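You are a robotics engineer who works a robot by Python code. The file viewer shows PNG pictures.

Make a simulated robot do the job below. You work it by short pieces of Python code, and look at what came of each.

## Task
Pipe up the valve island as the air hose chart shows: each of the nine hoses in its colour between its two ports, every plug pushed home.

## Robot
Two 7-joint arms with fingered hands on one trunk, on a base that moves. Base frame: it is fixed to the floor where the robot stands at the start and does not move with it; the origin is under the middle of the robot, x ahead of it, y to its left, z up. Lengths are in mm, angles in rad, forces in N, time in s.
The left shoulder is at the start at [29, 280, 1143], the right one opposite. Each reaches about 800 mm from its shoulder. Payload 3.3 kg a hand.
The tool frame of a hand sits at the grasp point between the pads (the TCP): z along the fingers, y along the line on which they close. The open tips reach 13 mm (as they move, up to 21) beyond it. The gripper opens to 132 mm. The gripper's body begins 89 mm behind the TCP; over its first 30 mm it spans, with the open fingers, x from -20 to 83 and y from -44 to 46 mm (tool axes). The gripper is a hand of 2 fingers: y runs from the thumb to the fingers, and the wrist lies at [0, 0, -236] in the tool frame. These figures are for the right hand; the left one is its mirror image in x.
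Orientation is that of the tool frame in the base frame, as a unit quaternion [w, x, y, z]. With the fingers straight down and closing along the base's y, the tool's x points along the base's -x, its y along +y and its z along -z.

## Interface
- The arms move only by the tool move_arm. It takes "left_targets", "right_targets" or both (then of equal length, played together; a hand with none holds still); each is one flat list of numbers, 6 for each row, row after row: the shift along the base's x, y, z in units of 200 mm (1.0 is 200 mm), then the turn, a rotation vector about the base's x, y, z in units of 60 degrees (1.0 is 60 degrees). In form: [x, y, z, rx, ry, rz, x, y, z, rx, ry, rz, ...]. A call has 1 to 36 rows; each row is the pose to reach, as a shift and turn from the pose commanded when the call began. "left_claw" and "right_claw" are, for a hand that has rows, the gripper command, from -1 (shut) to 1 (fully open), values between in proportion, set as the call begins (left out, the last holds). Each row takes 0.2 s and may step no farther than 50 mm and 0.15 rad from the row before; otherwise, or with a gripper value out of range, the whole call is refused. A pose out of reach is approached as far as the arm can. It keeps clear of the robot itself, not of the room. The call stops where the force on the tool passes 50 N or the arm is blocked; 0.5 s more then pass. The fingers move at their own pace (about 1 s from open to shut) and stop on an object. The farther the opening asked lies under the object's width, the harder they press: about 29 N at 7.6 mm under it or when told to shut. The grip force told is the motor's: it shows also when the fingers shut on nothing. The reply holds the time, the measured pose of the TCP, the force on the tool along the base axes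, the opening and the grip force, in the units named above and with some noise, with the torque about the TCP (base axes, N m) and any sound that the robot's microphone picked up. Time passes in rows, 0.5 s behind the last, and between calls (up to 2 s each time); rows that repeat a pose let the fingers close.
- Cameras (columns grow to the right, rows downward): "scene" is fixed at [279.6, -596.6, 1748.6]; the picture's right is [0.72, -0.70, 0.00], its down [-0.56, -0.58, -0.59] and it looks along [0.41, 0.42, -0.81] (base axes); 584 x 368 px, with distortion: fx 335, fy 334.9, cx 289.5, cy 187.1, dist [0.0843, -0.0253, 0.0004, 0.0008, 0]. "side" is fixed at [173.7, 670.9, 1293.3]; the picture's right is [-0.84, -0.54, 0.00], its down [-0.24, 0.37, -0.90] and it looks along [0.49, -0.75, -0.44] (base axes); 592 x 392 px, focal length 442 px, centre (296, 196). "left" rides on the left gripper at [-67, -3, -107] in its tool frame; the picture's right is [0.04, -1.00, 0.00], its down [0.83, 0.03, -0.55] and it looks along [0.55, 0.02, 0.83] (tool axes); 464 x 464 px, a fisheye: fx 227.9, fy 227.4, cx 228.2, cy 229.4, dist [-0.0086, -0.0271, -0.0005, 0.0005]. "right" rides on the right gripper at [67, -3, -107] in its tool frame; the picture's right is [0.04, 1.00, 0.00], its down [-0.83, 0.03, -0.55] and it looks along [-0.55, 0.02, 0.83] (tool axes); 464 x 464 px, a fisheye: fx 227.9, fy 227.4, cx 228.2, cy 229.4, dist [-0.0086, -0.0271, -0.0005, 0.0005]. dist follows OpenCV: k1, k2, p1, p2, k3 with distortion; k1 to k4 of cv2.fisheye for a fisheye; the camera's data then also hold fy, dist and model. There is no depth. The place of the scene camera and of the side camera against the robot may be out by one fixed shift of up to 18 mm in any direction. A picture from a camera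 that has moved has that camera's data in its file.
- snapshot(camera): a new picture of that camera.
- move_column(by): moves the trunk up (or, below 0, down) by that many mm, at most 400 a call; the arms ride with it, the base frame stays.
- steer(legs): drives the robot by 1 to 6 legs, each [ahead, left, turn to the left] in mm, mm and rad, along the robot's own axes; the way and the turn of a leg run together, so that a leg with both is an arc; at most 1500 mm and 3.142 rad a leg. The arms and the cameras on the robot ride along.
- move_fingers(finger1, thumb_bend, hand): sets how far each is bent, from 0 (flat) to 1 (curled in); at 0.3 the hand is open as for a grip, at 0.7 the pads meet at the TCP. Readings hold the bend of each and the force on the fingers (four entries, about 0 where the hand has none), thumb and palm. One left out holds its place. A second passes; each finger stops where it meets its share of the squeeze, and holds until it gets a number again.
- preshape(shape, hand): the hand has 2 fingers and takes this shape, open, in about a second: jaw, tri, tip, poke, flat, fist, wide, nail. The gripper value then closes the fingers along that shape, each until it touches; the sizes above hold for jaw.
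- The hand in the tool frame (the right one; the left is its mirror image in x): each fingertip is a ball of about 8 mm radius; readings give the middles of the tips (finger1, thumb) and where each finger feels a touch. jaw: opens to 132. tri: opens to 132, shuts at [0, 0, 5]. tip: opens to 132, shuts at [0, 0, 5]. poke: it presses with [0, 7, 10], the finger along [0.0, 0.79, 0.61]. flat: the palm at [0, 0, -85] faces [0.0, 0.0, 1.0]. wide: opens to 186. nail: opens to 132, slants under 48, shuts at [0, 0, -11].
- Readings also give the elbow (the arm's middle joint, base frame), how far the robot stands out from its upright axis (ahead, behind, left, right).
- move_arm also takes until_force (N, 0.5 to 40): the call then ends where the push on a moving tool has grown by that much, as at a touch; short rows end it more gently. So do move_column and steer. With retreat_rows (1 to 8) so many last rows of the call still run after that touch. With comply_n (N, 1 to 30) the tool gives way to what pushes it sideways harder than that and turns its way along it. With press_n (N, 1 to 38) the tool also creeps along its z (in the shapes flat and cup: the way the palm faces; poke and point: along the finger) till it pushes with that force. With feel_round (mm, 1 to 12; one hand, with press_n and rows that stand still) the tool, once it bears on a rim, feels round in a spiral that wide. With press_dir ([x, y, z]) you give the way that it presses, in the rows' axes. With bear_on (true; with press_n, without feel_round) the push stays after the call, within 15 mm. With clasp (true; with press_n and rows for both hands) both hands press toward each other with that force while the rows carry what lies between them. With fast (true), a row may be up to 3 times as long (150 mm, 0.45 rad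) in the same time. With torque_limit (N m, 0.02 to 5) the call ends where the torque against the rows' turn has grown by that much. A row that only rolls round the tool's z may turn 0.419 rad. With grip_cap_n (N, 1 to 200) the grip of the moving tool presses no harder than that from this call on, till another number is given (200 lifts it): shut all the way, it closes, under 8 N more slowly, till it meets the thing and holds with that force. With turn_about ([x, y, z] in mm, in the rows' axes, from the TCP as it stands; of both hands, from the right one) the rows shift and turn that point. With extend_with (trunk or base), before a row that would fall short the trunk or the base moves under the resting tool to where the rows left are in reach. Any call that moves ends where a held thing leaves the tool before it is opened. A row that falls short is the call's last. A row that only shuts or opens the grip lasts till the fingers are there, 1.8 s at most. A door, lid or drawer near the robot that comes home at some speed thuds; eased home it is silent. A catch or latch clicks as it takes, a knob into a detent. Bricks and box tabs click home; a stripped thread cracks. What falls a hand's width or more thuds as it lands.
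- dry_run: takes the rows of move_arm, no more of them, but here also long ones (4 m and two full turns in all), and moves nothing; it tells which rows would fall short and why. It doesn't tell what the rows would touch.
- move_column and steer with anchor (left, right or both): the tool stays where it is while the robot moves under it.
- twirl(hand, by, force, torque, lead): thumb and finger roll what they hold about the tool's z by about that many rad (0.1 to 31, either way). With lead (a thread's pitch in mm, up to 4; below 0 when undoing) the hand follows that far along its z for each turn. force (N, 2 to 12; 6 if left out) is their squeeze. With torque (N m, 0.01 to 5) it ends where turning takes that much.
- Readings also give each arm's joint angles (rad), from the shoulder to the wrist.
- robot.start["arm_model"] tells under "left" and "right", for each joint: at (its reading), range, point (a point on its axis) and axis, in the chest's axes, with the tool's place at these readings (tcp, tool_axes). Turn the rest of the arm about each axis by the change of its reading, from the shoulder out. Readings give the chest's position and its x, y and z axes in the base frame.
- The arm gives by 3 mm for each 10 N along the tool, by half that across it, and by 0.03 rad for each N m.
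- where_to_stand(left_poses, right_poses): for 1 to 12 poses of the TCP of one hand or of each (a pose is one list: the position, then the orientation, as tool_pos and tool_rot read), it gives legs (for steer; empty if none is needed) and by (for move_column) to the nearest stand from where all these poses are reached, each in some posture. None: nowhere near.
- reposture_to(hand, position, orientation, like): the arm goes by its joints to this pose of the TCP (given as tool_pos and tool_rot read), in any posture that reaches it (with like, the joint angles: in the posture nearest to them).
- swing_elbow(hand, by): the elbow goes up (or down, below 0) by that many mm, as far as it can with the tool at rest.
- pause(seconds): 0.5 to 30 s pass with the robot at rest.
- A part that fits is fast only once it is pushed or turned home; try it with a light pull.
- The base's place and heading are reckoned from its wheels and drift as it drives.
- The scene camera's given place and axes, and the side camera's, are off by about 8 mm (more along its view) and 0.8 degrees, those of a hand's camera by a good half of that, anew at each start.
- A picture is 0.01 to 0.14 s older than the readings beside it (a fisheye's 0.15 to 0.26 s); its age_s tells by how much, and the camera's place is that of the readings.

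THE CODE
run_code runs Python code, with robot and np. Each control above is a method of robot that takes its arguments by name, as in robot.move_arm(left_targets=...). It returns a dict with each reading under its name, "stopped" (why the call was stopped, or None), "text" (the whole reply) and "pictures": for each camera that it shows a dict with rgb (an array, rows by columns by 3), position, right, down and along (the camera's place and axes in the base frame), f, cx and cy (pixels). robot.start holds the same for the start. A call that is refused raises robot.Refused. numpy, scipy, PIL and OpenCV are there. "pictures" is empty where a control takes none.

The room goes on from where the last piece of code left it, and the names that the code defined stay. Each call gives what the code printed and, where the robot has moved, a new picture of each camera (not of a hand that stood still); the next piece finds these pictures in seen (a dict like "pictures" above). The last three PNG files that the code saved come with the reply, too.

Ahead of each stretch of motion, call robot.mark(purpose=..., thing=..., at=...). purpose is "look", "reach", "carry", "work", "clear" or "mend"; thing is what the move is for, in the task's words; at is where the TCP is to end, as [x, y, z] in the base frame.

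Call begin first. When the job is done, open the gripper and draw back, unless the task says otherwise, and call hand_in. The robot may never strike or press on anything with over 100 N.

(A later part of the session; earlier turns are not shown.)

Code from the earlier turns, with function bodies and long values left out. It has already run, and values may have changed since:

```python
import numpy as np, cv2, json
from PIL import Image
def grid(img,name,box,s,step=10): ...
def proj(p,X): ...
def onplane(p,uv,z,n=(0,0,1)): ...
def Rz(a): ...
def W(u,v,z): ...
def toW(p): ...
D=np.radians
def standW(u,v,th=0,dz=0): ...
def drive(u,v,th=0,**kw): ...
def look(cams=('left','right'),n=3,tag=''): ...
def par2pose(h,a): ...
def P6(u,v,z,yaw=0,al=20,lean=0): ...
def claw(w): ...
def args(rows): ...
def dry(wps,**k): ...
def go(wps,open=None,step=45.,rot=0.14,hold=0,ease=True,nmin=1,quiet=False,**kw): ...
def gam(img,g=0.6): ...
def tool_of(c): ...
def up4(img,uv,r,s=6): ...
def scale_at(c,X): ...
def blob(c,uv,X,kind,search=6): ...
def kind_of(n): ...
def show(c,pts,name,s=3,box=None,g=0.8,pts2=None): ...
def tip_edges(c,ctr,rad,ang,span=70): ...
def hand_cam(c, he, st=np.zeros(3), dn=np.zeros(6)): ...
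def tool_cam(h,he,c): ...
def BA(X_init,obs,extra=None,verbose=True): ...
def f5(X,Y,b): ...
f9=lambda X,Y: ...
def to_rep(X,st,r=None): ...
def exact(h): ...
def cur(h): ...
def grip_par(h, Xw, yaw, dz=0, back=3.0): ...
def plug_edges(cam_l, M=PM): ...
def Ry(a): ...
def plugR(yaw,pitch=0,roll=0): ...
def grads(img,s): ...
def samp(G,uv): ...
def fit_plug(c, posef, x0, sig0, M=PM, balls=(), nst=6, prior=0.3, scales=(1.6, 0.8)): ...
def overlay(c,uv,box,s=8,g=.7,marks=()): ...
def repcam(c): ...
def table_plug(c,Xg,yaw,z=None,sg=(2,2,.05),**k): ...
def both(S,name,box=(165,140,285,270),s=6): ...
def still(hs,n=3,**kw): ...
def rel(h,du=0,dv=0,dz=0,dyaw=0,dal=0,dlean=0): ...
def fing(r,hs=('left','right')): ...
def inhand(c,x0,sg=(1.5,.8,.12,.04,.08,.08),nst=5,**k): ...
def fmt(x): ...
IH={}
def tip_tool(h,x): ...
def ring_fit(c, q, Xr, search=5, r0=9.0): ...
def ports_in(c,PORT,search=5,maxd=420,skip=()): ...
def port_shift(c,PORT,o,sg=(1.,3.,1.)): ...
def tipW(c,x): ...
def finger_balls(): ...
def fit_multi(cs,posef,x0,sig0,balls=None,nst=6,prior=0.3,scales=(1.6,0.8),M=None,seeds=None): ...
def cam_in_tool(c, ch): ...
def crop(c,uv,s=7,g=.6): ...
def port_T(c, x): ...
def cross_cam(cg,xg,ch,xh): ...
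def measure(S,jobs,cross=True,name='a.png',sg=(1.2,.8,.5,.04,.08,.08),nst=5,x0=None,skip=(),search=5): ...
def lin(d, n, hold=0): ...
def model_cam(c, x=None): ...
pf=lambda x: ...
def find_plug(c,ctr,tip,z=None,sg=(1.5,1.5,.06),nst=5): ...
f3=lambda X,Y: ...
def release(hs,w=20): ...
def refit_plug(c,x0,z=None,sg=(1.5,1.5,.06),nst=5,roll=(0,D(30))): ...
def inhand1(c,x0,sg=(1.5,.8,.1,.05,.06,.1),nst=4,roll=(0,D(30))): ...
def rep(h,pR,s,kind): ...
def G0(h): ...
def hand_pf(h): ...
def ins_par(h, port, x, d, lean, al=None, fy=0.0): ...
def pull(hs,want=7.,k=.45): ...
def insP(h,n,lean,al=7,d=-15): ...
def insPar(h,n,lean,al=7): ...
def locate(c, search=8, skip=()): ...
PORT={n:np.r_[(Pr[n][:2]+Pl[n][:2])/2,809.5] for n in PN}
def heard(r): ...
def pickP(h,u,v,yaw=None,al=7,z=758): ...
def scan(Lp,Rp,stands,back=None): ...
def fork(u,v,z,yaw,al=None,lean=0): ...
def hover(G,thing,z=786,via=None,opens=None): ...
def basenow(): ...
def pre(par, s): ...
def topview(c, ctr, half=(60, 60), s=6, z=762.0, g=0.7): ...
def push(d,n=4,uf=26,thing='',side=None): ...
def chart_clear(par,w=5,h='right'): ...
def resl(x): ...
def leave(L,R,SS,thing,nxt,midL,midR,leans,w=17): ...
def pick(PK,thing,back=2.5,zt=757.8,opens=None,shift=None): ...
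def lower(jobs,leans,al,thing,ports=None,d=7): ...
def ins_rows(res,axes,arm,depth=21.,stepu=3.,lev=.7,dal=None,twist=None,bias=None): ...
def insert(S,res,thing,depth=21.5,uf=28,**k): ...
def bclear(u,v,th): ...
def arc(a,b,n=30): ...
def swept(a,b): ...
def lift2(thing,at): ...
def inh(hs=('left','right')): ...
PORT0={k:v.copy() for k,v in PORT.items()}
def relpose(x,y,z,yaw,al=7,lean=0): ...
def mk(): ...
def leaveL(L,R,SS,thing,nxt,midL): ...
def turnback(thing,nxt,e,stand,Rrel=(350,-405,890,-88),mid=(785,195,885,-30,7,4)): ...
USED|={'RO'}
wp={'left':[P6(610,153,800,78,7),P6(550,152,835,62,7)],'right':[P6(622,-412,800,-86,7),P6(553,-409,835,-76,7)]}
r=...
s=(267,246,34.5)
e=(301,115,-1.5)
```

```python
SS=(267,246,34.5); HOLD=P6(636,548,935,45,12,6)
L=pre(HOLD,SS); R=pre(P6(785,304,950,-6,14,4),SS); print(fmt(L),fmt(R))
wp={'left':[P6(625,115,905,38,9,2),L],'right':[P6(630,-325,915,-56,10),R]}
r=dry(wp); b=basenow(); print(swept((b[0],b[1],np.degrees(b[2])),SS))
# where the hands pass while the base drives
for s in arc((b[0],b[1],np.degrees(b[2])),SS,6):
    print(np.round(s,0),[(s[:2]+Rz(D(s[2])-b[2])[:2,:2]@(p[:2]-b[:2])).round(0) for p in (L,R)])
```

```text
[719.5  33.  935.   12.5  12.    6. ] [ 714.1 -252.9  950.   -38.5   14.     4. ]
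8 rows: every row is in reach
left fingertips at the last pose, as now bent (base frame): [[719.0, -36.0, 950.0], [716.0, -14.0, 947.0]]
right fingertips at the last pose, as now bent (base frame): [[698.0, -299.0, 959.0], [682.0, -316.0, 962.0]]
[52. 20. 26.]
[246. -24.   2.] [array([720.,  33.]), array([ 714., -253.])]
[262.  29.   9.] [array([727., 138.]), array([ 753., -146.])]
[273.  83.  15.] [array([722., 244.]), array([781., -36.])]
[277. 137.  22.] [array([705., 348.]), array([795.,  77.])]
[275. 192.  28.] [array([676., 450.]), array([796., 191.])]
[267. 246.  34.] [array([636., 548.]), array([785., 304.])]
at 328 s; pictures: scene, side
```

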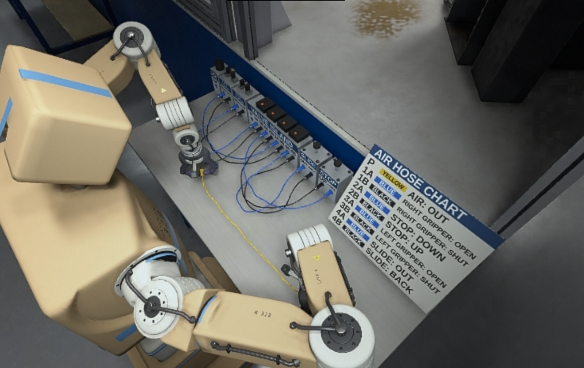

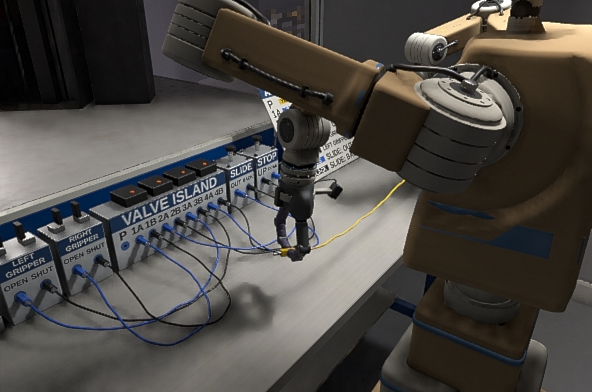

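```python
robot.mark(purpose='carry',thing='yellow hose for P to AIR OUT',at=W(785,304,950).round().tolist())
r=go(wp)
if r['stopped'] is None: r=drive(SS[0],SS[1],D(SS[2]))
print(basenow(),fmt(cur('left')),fmt(cur('right')))
S=inh()
c=look(['right'],4,'high')['right']
uv=proj(repcam(c),np.array([W(*PORT[n]) for n in ('2A','1B','1A','P','RS','RO','AIR')])); print(uv.round(1))
Image.fromarray(overlay(c,[],(140,140,420,240),4,.8,marks=uv)).save('b.png')
```

```text
t 330.1 stopped: None base [243.4, -43.1, -0.045] chest z 1143.7
  left W [719.8  32.  936.9] F [ 0.2 -0.7 -0.7] T [-0.01, -0.02, 0.0] open 5.8 gf 24.8 q [ 2.12 -0.08 -2.03  1.36 -1.08  0.38  1.69]
  right W [ 714.5 -255.2  948.2] F [-0.4 -0.9 -0.6] T [0.03, 0.01, 0.0] open 6.7 gf 24.7 q [ 2.23  0.25 -2.17  1.62 -1.29  0.37  1.94]
  >> ["left joints allow a turn about the tool's z of: [2.443, -1.396]", "right joints allow a turn about the tool's z of: [1.047, -5.061]"]
t 332.4 stopped: None base [287.2, 223.2, 0.518] chest z 1144.4
  left W [636.3 543.8 935.8] F [ 0.2 -0.4 -1. ] T [-0.02, -0.01, 0.0] open 5.8 gf 25.2 q [ 2.12 -0.08 -2.03  1.36 -1.08  0.38  1.69]
  right W [784.  299.5 948.3] F [-0.1 -0.4 -0.3] T [0.01, 0.0, 0.04] open 6.7 gf 25.3 q [ 2.23  0.25 -2.17  1.63 -1.29  0.37  1.95]
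[268.44 245.44   0.6 ] [637.1 543.1 935.9  45.3  11.7   6.2] [783.7 298.2 949.4  -6.1  14.1   3.8]
left inhand [ 4.3 -0.2  6.   0.4  1.3  0.5] [-73]
right inhand [ 3.  -0.6  5.5  1.1 -0.3 -3. ] [-69]
[[157.2 181.4]
 [181.  180.3]
 [206.6 179.5]
 [233.3 179.1]
 [282.  179.6]
 [315.9 181. ]
 [412.4 190.1]]
at 333 s; pictures: scene, right, left, side, a.png, b.png
```

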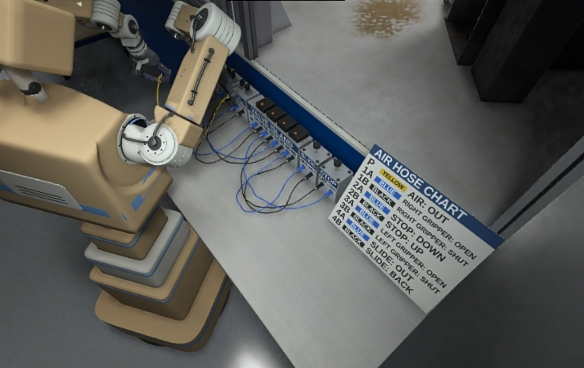

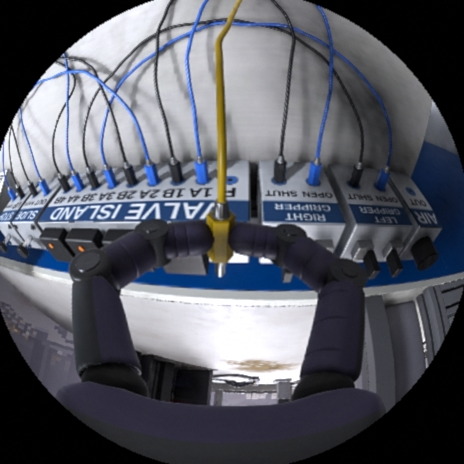

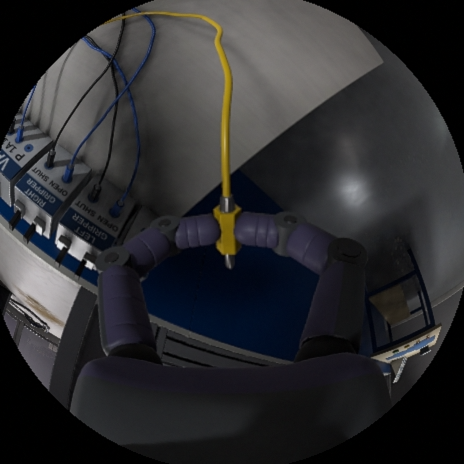

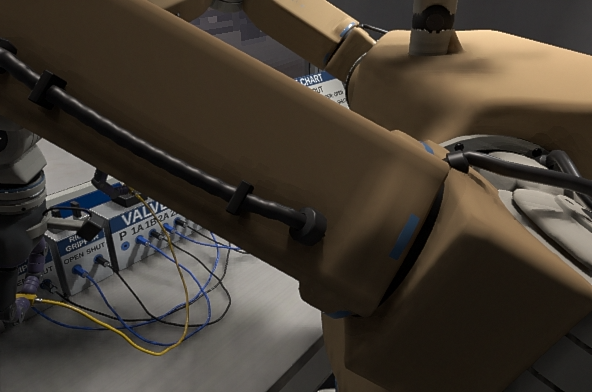

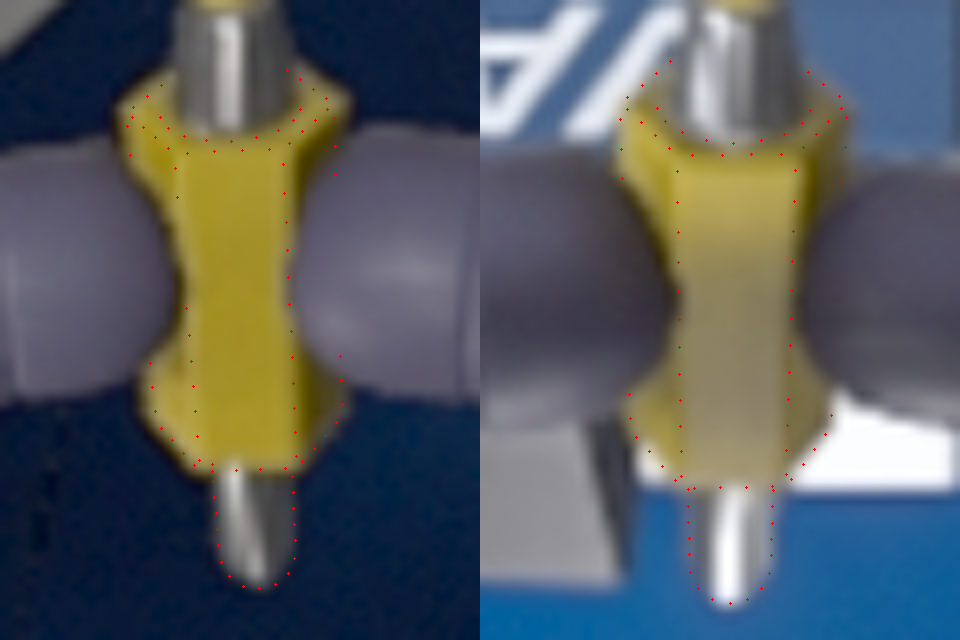

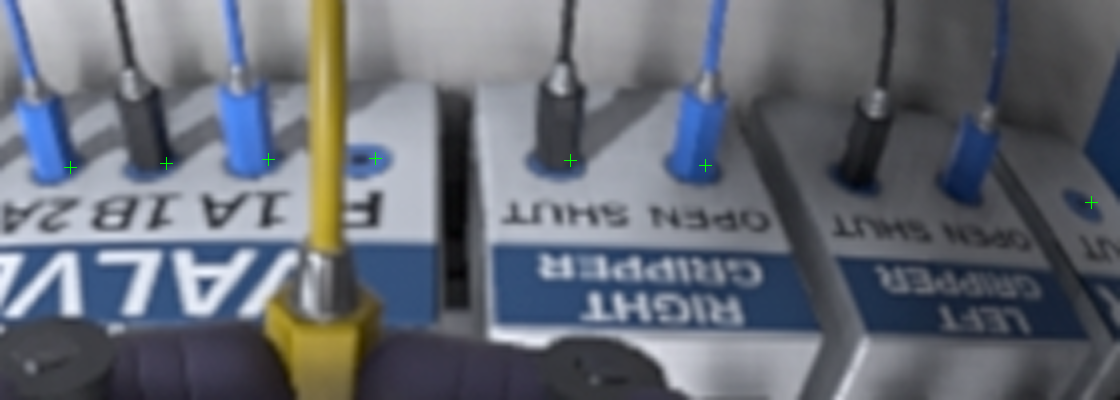

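```python
p=toW(onplane(repcam(c),np.array([[229.6,179.5]]),809.6)[0]); dP=p-PORT['P']; print(p.round(1),dP.round(1))
PORT.update({k:v+dP for k,v in PORT0.items()})
S,res=lower({'right':'P'},{'right':10.5},{'right':5.5},'yellow hose for P to AIR OUT',ports={'right':PORT['P']})
```

```text
[851.9 289.1 809.6] [ 0.5 -4.4  0.1]
right P [851.9 289.1 809.6] [813.6 288.2 801.2  -1.1   5.7  10.4]
6 rows: every row is in reach
right fingertips at the last pose, as now bent (base frame): [[834.0, 234.0, 810.0], [832.0, 213.0, 815.0]]
t 335.4 stopped: None base [287.3, 222.8, 0.518] chest z 1145.2
  left W [635.3 542.7 936.5] F [0.5 0.7 0.1] T [-0.01, 0.02, 0.03] open 5.8 gf 25.1 q [ 2.12 -0.08 -2.03  1.36 -1.08  0.38  1.69]
  right W [813.5 287.2 800.4] F [0.3 0.4 0. ] T [0.04, -0.01, 0.03] open 6.7 gf 25.1 q [ 1.81  0.17 -2.28  1.19 -1.2   0.33  1.61]
  >> ["right joints allow a turn about the tool's z of: [1.571, -4.712]"]
  right ff [21.6, 0.1, 0.0, 0.1, 21.0, 0.0] tips [[-0.4, 10.6, -10.6], [-0.4, -12.3, -11.7]] touch [[-0.3, 5.2, -5.7], [0.4, -7.0, -6.4]] meanF [-0.   0.2 -0.1]
right shift [ 0.3  0.8  0.2 -0.  -0.   0. ] ['P'] maxres 0
right P inhand [ 3.  -0.5  5.6  0.9  0.  -1.6] -57 [(-57, [5.5, 0.9, 0.1]), (-57, [5.5, 0.9, 0.1]), (-57, [5.5, 0.9, -0.0]), (-57, [5.6, 0.9, 0.0])]
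   port-tip [ 7.1  1.  -0.5] axis [0.8 5.7]
at 335 s; pictures: scene, right, side, a.png
```

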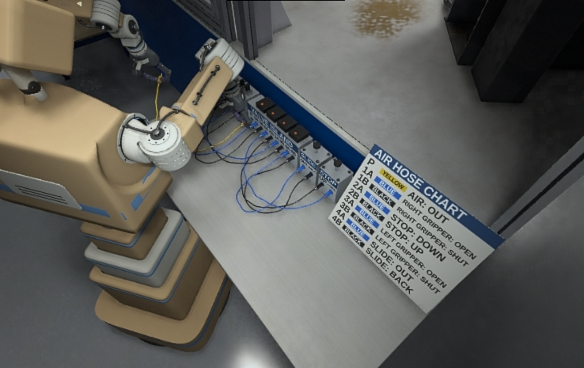

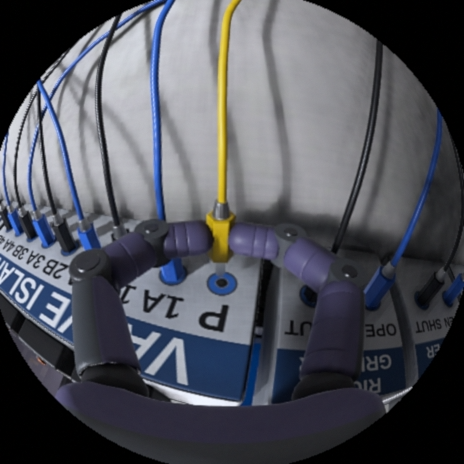

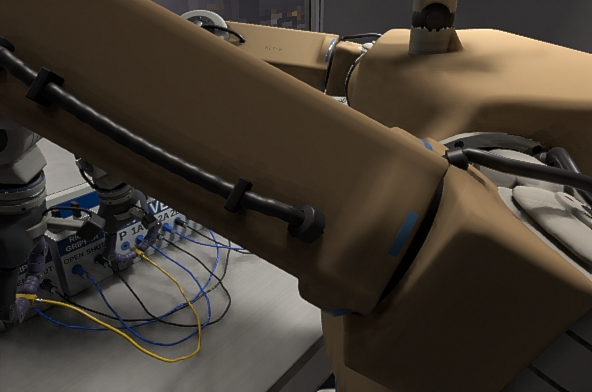

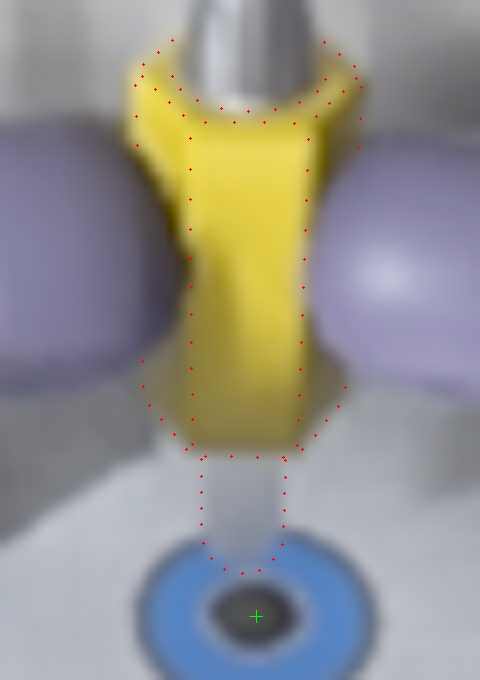

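```python
r=insert(S,res,'yellow hose plug into P',depth=22,bias={'right':(-.3,.6)})
if 'snap' in r['text']:
    robot.mark(purpose='work',thing='light pull on the yellow plug in P',at=(exact('right')[0]+W(-2,0,0)).round().tolist())
    ok=pull(['right'],k=.45); print(ok)
S2=look(('right',),4,'in')
Image.fromarray(overlay(S2['right'],[],(130,190,330,310),4,.6)).save('b.png')
```

```text
t 338.2 stopped: None base [287.2, 222.8, 0.518] chest z 1145.2
  left W [635.2 542.1 935.6] F [-0.9 -0.8 -0.3] T [-0.02, -0.01, -0.02] open 5.8 gf 24.9 q [ 2.11 -0.08 -2.04  1.36 -1.08  0.38  1.68]
  right W [837.  290.1 802.5] F [-14.1  -3.7   0.8] T [0.02, -0.06, -0.04] open 5.6 gf 24.6 q [ 1.78  0.11 -2.35  0.98 -1.19  0.44  1.5 ]
  >> ["right joints allow a turn about the tool's z of: [1.745, -4.538]", 'heard: snap']
  right ff [21.8, 0.1, 0.0, 0.0, 25.7, 0.0] tips [[-0.4, 10.6, -10.6], [0.1, -12.4, -11.4]] touch [[-1.4, 4.7, -6.0], [-1.6, -6.6, -7.1]] meanF None
right pull cmd -9.5 F [ 6.2 -0.1 -0.2] moved [-0.6  1.2 -0.2] grip 25.0 []
True
at 339 s; pictures: scene, right, side, b.png
```

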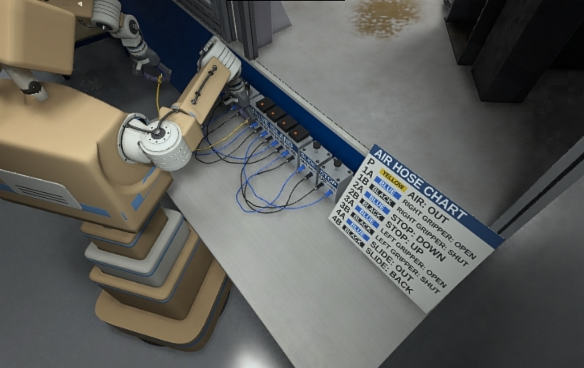

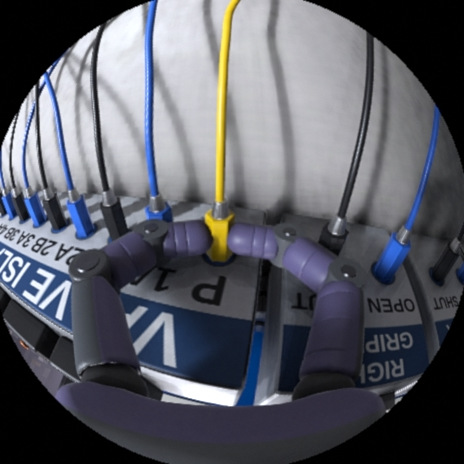

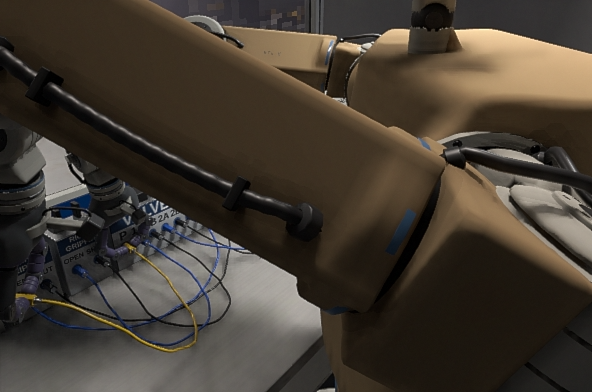

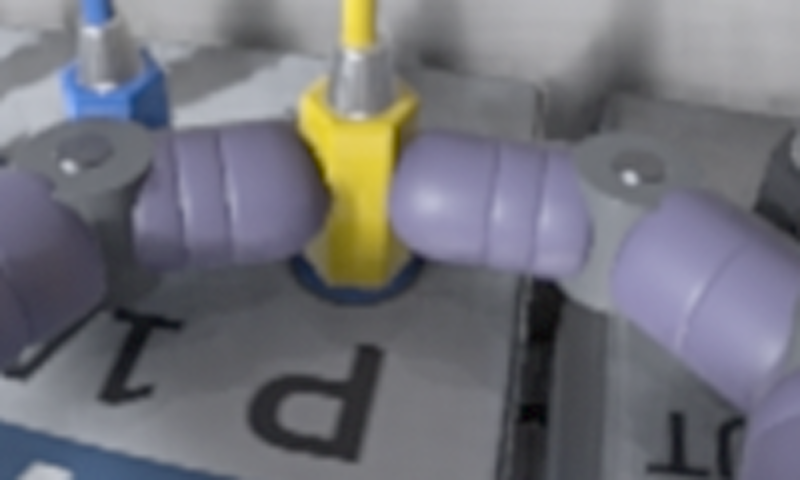

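```python
USED|={'P'}
stand=(301,115,-1.5); b=basenow(); b=(b[0],b[1],np.degrees(b[2])); print('swept',swept(b,stand))
def mk():
    c=cur('right'); s=np.sin(c[5])
    return {'right':[c+[-8,22*s,22,0,0,0],c+[-35,50*s,65,0,D(3),0],relpose(410,-255,950,-15,14,0)]}
wp=mk(); print(fmt(wp['right'][-1])); r=dry(wp)
if 'short' not in r['text'] and swept(b,stand).min()>=10:
    robot.mark(purpose='clear',thing='yellow hose plug in P',at=W(*wp['right'][-1][:3]).round().tolist())
    r=release(['right'],17.5); print(r['stopped'],r['right_grip_width'],toW(r['right_contact_force']).round(1),r.get('right_touch'))
    r=go(mk())
    if r['stopped'] is None:
        robot.mark(purpose='carry',thing='yellow hose for P to AIR OUT',at=exact('left')[0].round().tolist())
        r=drive(stand[0],stand[1],D(stand[2]),anchor='left')
    print(basenow(),fmt(cur('left')),fmt(cur('right')))
PORT.update({k:v.copy() for k,v in PORT0.items()})
c=look(['left'],4,'high')['left']
uv=proj(repcam(c),np.array([W(*PORT[n]) for n in ('P','RS','RO','LS','LO','AIR')])); print(uv.round(1))
Image.fromarray(overlay(c,[],(0,130,200,270),5,.6,marks=uv)).save('b.png')
```

```text
swept [15. 16. 15.]
[751.2 265.1 950.   19.3  14.    0. ]
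7 rows: every row is in reach
right fingertips at the last pose, as now bent (base frame): [[762.0, 213.0, 961.0], [767.0, 192.0, 962.0]]
None 17.2 [-1.   1.4  2.1] [None, [1.5, -29.1, -6.3]]
t 343.3 stopped: None base [287.3, 222.8, 0.518] chest z 1145.3
  left W [636.4 542.4 936.4] F [ 0.4 -0.7  0.5] T [-0.01, -0.02, 0.03] open 5.8 gf 25.1 q [ 2.11 -0.08 -2.03  1.36 -1.08  0.38  1.69]
  right W [746.9 265.6 949.5] F [ 0.8 -0.1  0.4] T [-0.04, -0.01, -0.04] open 17.8 gf 0.0 q [ 2.28  0.54 -2.06  2.06 -1.23  0.2   1.72]
  >> ["right joints allow a turn about the tool's z of: [1.222, -4.712]"]
t 348.7 stopped: None base [308.7, 90.6, -0.098] chest z 1146.8
  left W [632.  546.8 935.8] F [-0.3  0.3  0.8] T [0.01, -0.01, 0.01] open 5.8 gf 24.7 q [ 2.6   1.26 -2.32  2.28 -1.49  0.11  1.76]
  right W [ 704.6 -140.9  949.4] F [0.7 0.2 0. ] T [-0.02, 0.02, -0.01] open 17.8 gf 0.1 q [ 2.28  0.53 -2.06  2.06 -1.23  0.2   1.72]
[300.47 114.98  -0.02] [632.1 547.2 935.8  45.7  11.7   6.1] [ 704.  -142.3  949.9  -16.1   13.9   -0.1]
[[ 26.6 148.4]
 [ 47.  165.3]
 [ 64.6 178.9]
 [ 90.7 198. ]
 [111.9 212.7]
 [143.7 233.5]]
at 349 s; pictures: scene, right, left, side, b.png
```

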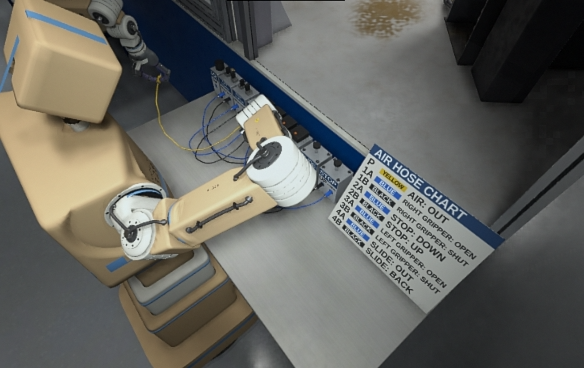

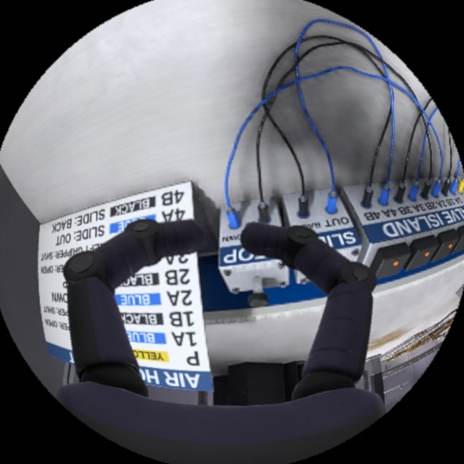

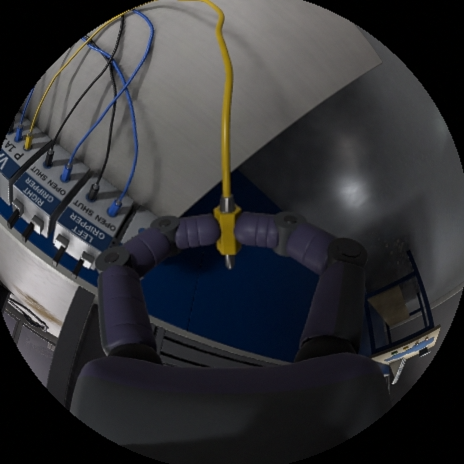

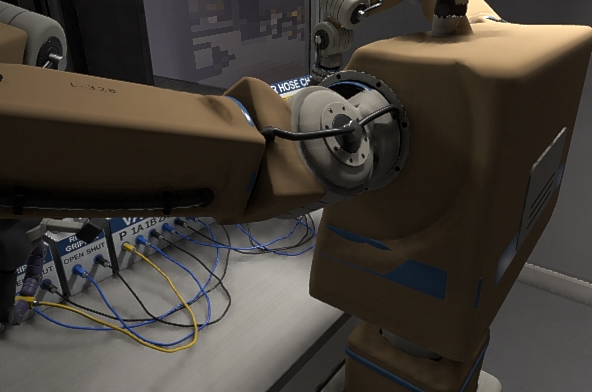

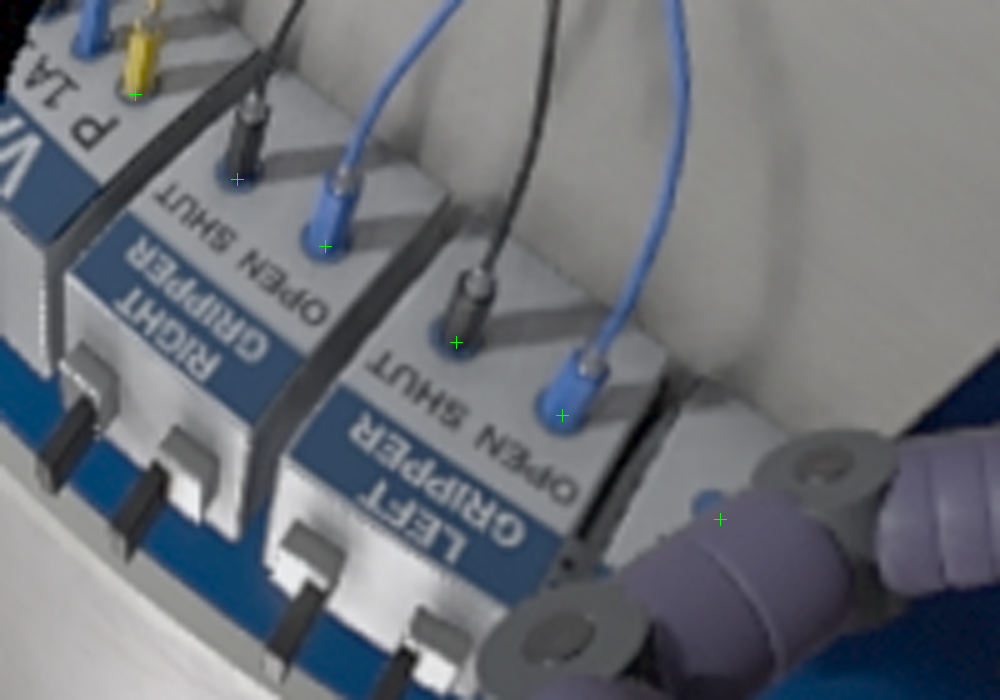

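```python
a=ins_par('left',PORT['AIR']+[-1,-1,0],IH['left'],8,0,5.5); print(fmt(a))
wp={'left':[P6(725,548,885,20,11,3),P6(785,550,840,5,9,0),a]}
r=dry(wp,step=40)
if 'short' not in r['text']:
    robot.mark(purpose='carry',thing='yellow hose for P to AIR OUT',at=W(*a[:3]).round().tolist())
    r=go(wp,step=40,hold=3); fing(r,['left'])
    S=look(['left'],4,'pre'); res=measure(S,{'left':'AIR'},cross=False,sg=(1.5,.6,.1,.04,.06,.08),skip=USED,search=7)
```

```text
[809.8 551.8 799.6  -0.4   5.5  -0. ]
8 rows: every row is in reach
left fingertips at the last pose, as now bent (base frame): [[849.0, 473.0, 811.0], [851.0, 494.0, 811.0]]
t 351.8 stopped: None base [308.7, 90.6, -0.098] chest z 1146.7
  left W [810.3 551.1 800.5] F [ 0.1  0.1 -0.2] T [0.02, 0.04, -0.01] open 5.7 gf 25.1 q [ 1.75  0.69 -2.16  1.04 -1.09  0.3   0.43]
  right W [ 704.9 -140.8  949.4] F [ 0.3  0.4 -0.5] T [0.02, 0.02, 0.02] open 17.8 gf 0.0 q [ 2.28  0.54 -2.06  2.06 -1.23  0.2   1.72]
  >> ["left joints allow a turn about the tool's z of: [3.665, -2.967]"]
  left ff [22.2, 0.1, 0.0, 0.1, 22.2, 0.0] tips [[0.8, 11.2, -11.7], [-0.1, -10.9, -11.8]] touch [[0.5, 5.7, -6.8], [0.3, -5.5, -7.5]] meanF [ 0.1 -0.  -0.3]
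left shift [-0.3 -2.7 -0.3  0.   0.  -0. ] ['AIR'] maxres 0
left AIR inhand [ 4.3  0.2  6.  -0.2  0.7  1.4] -57 [(-57, [6.0, -0.0, 0.6]), (-56, [6.0, -0.1, 0.1]), (-56, [6.0, -0.3, 0.5]), (-56, [6.0, -0.4, 0.5])]
   port-tip [ 8.6  0.6 -1.1] axis [-0.7  6.5]
at 352 s; pictures: scene, left, side, a.png
```

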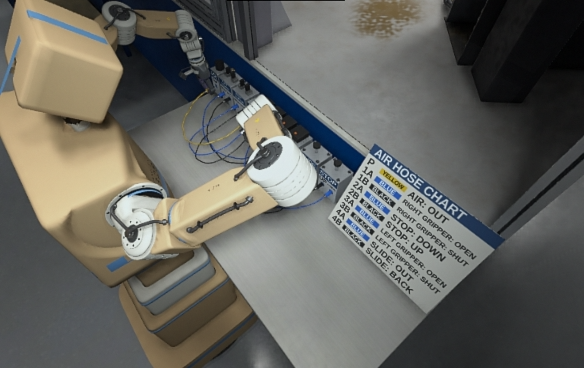

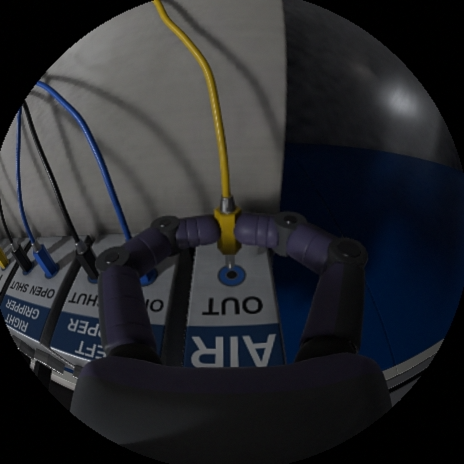

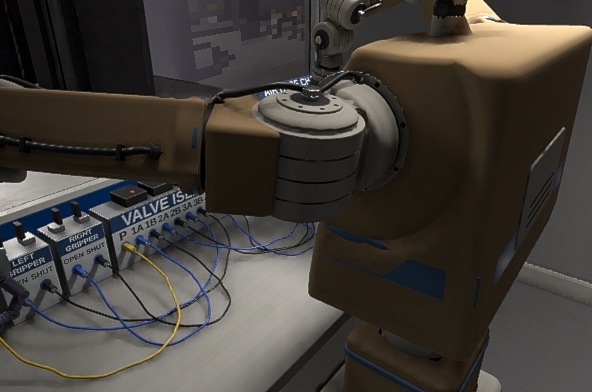

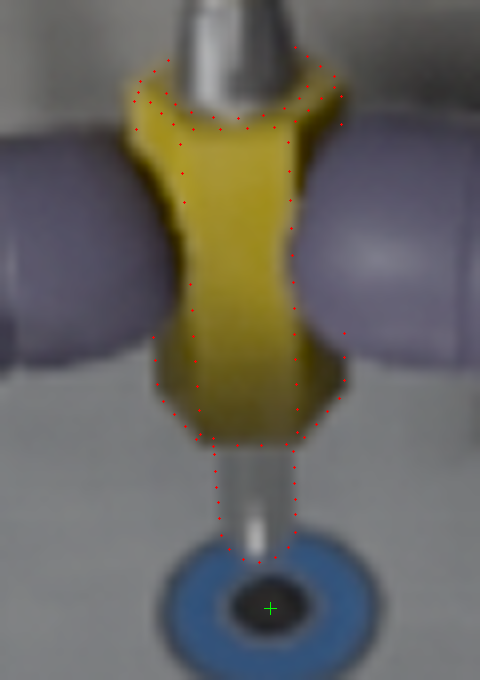

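```python
res['left'][2]+=.7
r=insert(S,res,'yellow hose plug into AIR OUT',depth=22,bias={'left':(0,.5)})
if 'snap' in r['text']:
    robot.mark(purpose='work',thing='light pull on the yellow plug in AIR OUT',at=(exact('left')[0]+W(-2,0,0)).round().tolist())
    ok=pull(['left'],k=.45); print(ok)
S2=look(('left',),4,'in')
Image.fromarray(overlay(S2['left'],[],(130,190,330,310),4,.6)).save('b.png')
```

```text
t 354.6 stopped: None base [308.7, 90.6, -0.098] chest z 1147.1
  left W [837.1 550.6 801.6] F [-14.6  -1.1  -0.5] T [-0.01, -0.03, -0.02] open 5.5 gf 25.2 q [ 1.7   0.51 -2.25  0.7  -1.08  0.49  0.34]
  right W [ 704.2 -140.9  949.4] F [0.6 0.2 0.5] T [0.0, 0.0, 0.01] open 17.8 gf 0.0 q [ 2.28  0.53 -2.06  2.06 -1.23  0.2   1.72]
  >> ["left joints allow a turn about the tool's z of: [3.491, -2.967]", 'heard: snap']
  left ff [23.4, 0.0, 0.0, 0.0, 22.1, 0.0] tips [[0.3, 11.0, -10.6], [-0.1, -10.9, -11.8]] touch [[2.4, 6.1, -6.8], [0.8, -5.7, -6.7]] meanF None
left pull cmd -9.7 F [ 8.8  1.  -0.8] moved [-0.4 -2.2  0.1] grip 24.9 []
True
at 355 s; pictures: scene, left, side, b.png
```

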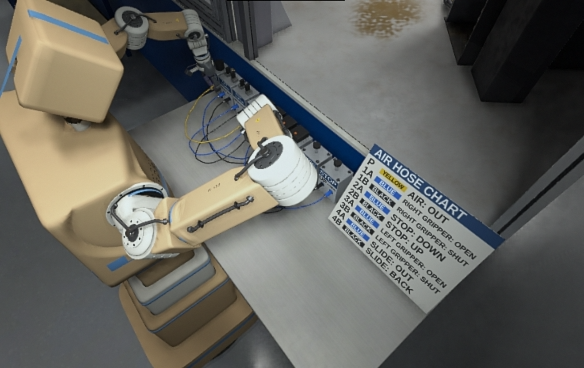

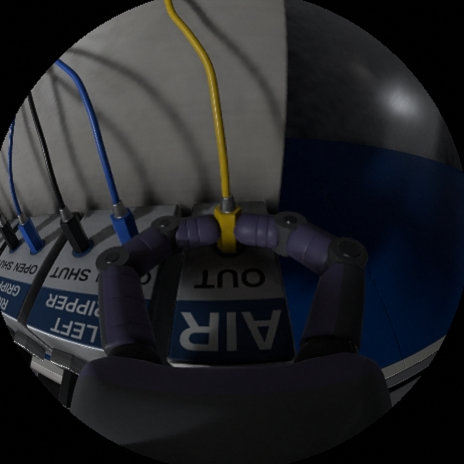

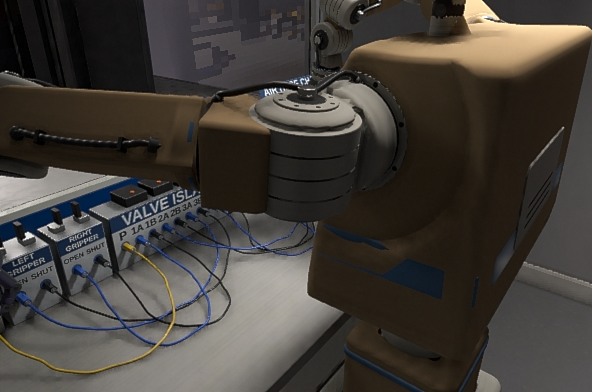

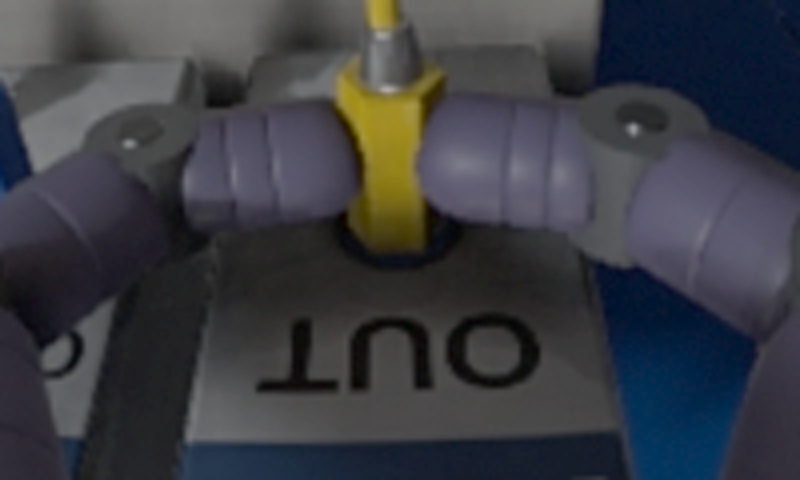

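```python
USED|={'AIR'}
def mk():
    c=cur('left'); return {'left':[c+[-8,0,22,0,0,0],c+[-35,-5,65,0,D(3),0],P6(735,385,950,0,12,0)]}
r=dry(mk())
robot.mark(purpose='clear',thing='yellow hose plug in AIR OUT',at=W(735,385,950).round().tolist())
r=release(['left'],20); print(r['stopped'],r['left_grip_width'],toW(r['left_contact_force']).round(1),r.get('left_touch'))
r=go(mk(),hold=2)
S=look(['left','right','scene','side'],6,'final')
Image.fromarray(cv2.resize(gam(S['left']['rgb'],.55)[0:300],None,fx=3,fy=3,interpolation=cv2.INTER_CUBIC)[::-1,::-1]).save('a.png')
Image.fromarray(cv2.resize(gam(S['right']['rgb'],.85)[0:400],None,fx=3,fy=3,interpolation=cv2.INTER_CUBIC)[::-1,::-1]).save('b.png')
```

```text
8 rows: every row is in reach
left fingertips at the last pose, as now bent (base frame): [[756.0, 315.0, 961.0], [757.0, 337.0, 962.0]]
None 19.0 [ 0.1 -0.4  0. ] None
t 360.1 stopped: None base [308.7, 90.6, -0.098] chest z 1145.3
  left W [730.9 385.2 948.4] F [0.2 0.3 0.3] T [0.01, 0.05, -0.01] open 19.7 gf 0.0 q [ 2.23  0.66 -2.04  1.95 -1.26  0.22  1.26]
  right W [ 704.7 -143.2  949.8] F [-0.   0.3 -0.6] T [-0.02, -0.03, 0.0] open 17.8 gf 0.1 q [ 2.28  0.54 -2.06  2.06 -1.23  0.2   1.72]
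  >> ["left joints allow a turn about the tool's z of: [4.363, -1.745]"]
at 360 s; pictures: scene, left, side, a.png, b.png
```

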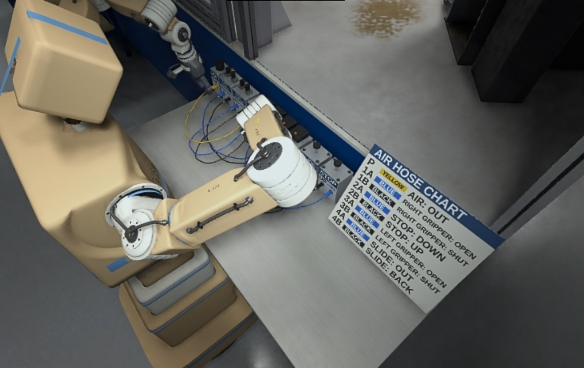

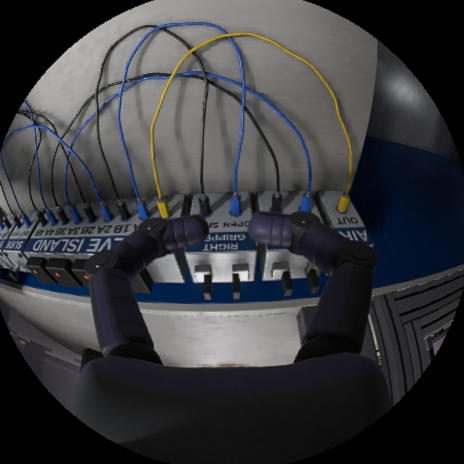

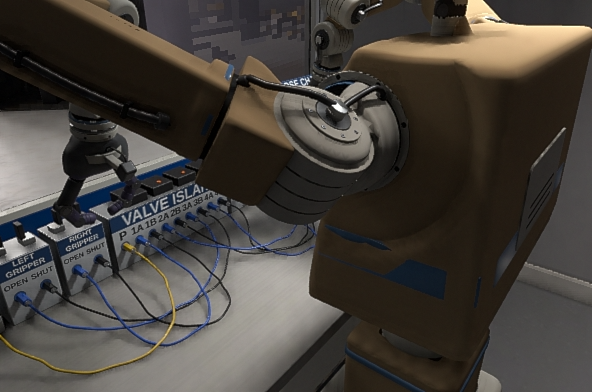

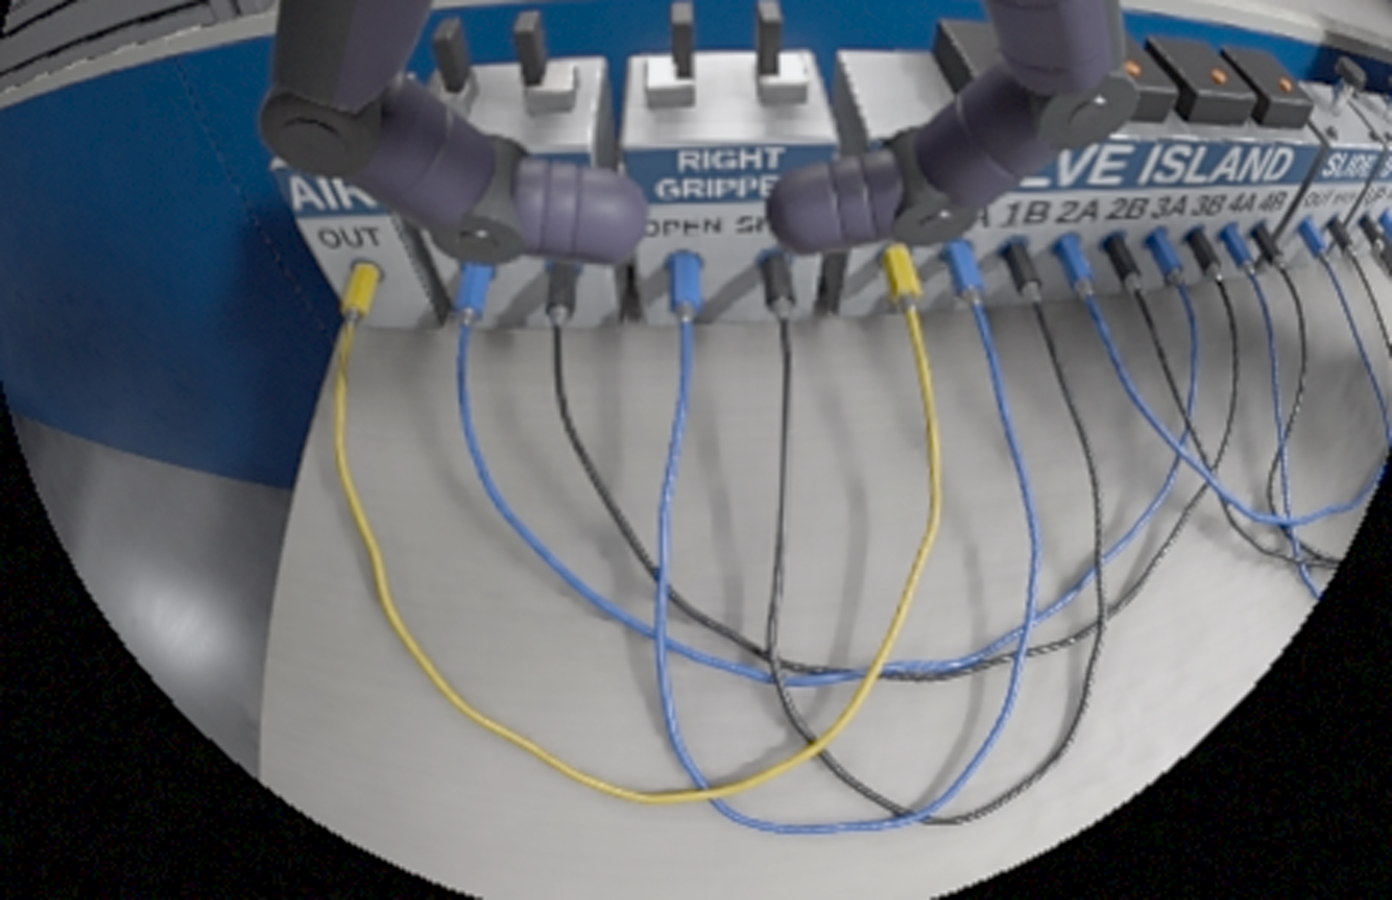

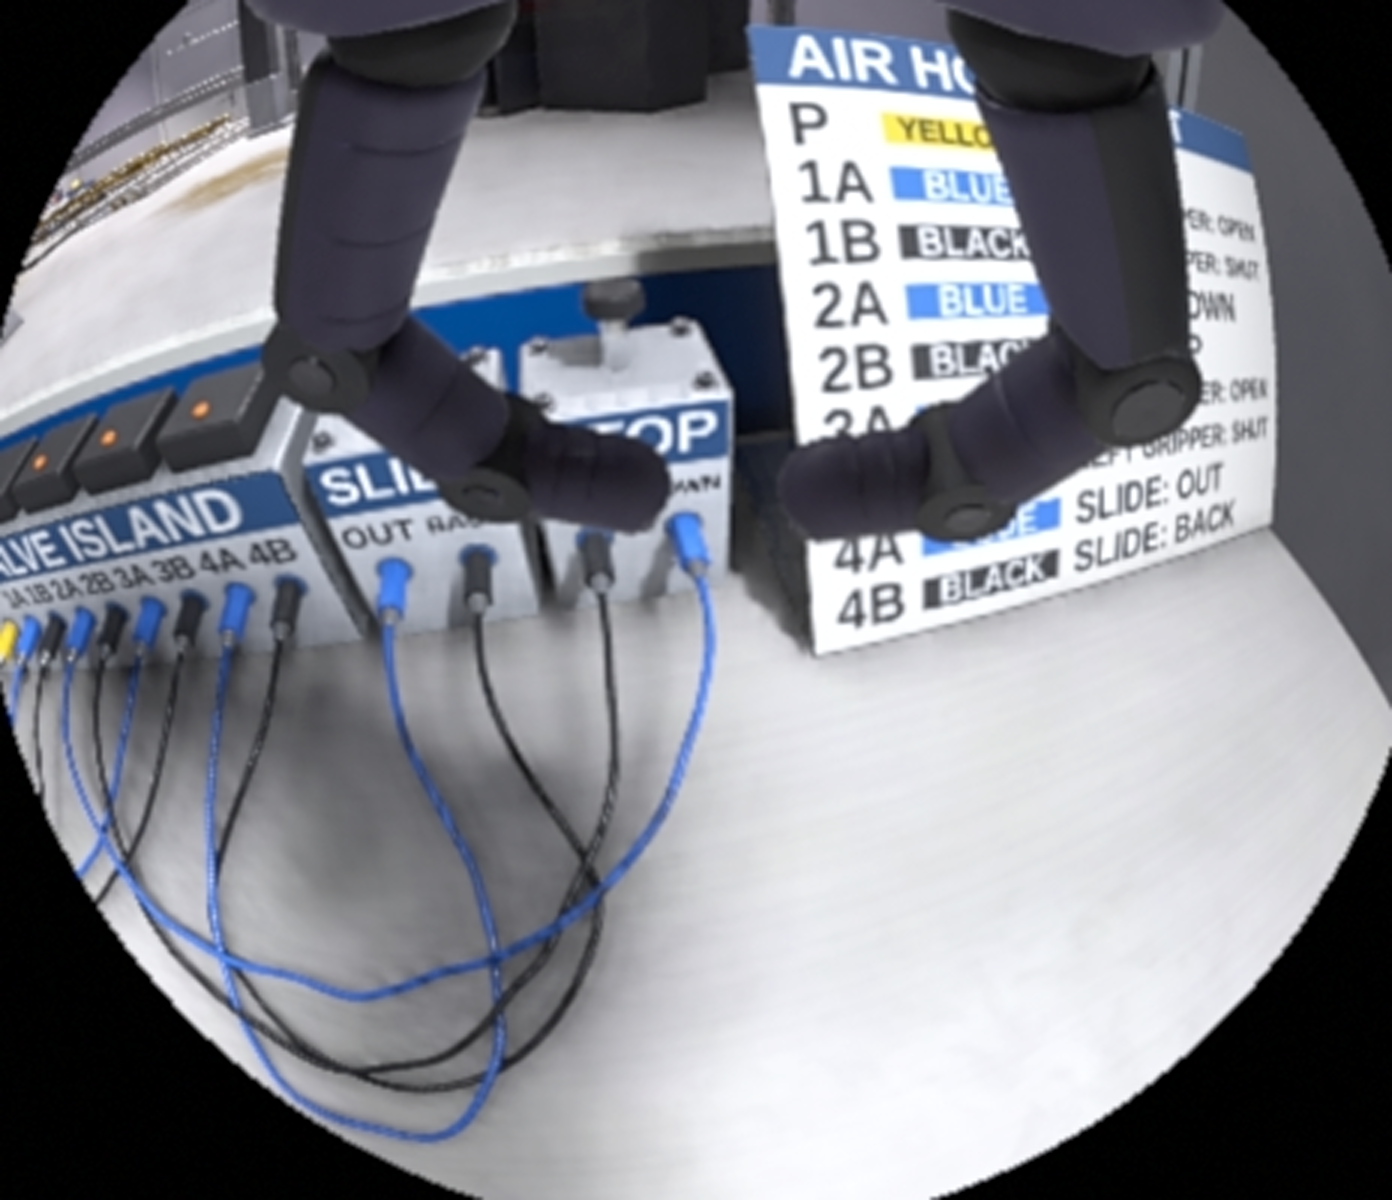

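```python
a=topview(S['left'],(835,390),(40,190),3.6,z=812,g=.55); b=topview(S['right'],(835,10),(40,190),3.6,z=812,g=.85)
for im in (a,b):
    for u in (825.5,): y=int((875-u)*3.6); im[y,::6]=(255,0,0)
Image.fromarray(np.vstack([a,b])).save('a.png')
grid(gam(S['scene']['rgb'],.85),'b.png',(320,135,515,320),6)
```

```text
at 360 s; pictures: a.png, b.png
```

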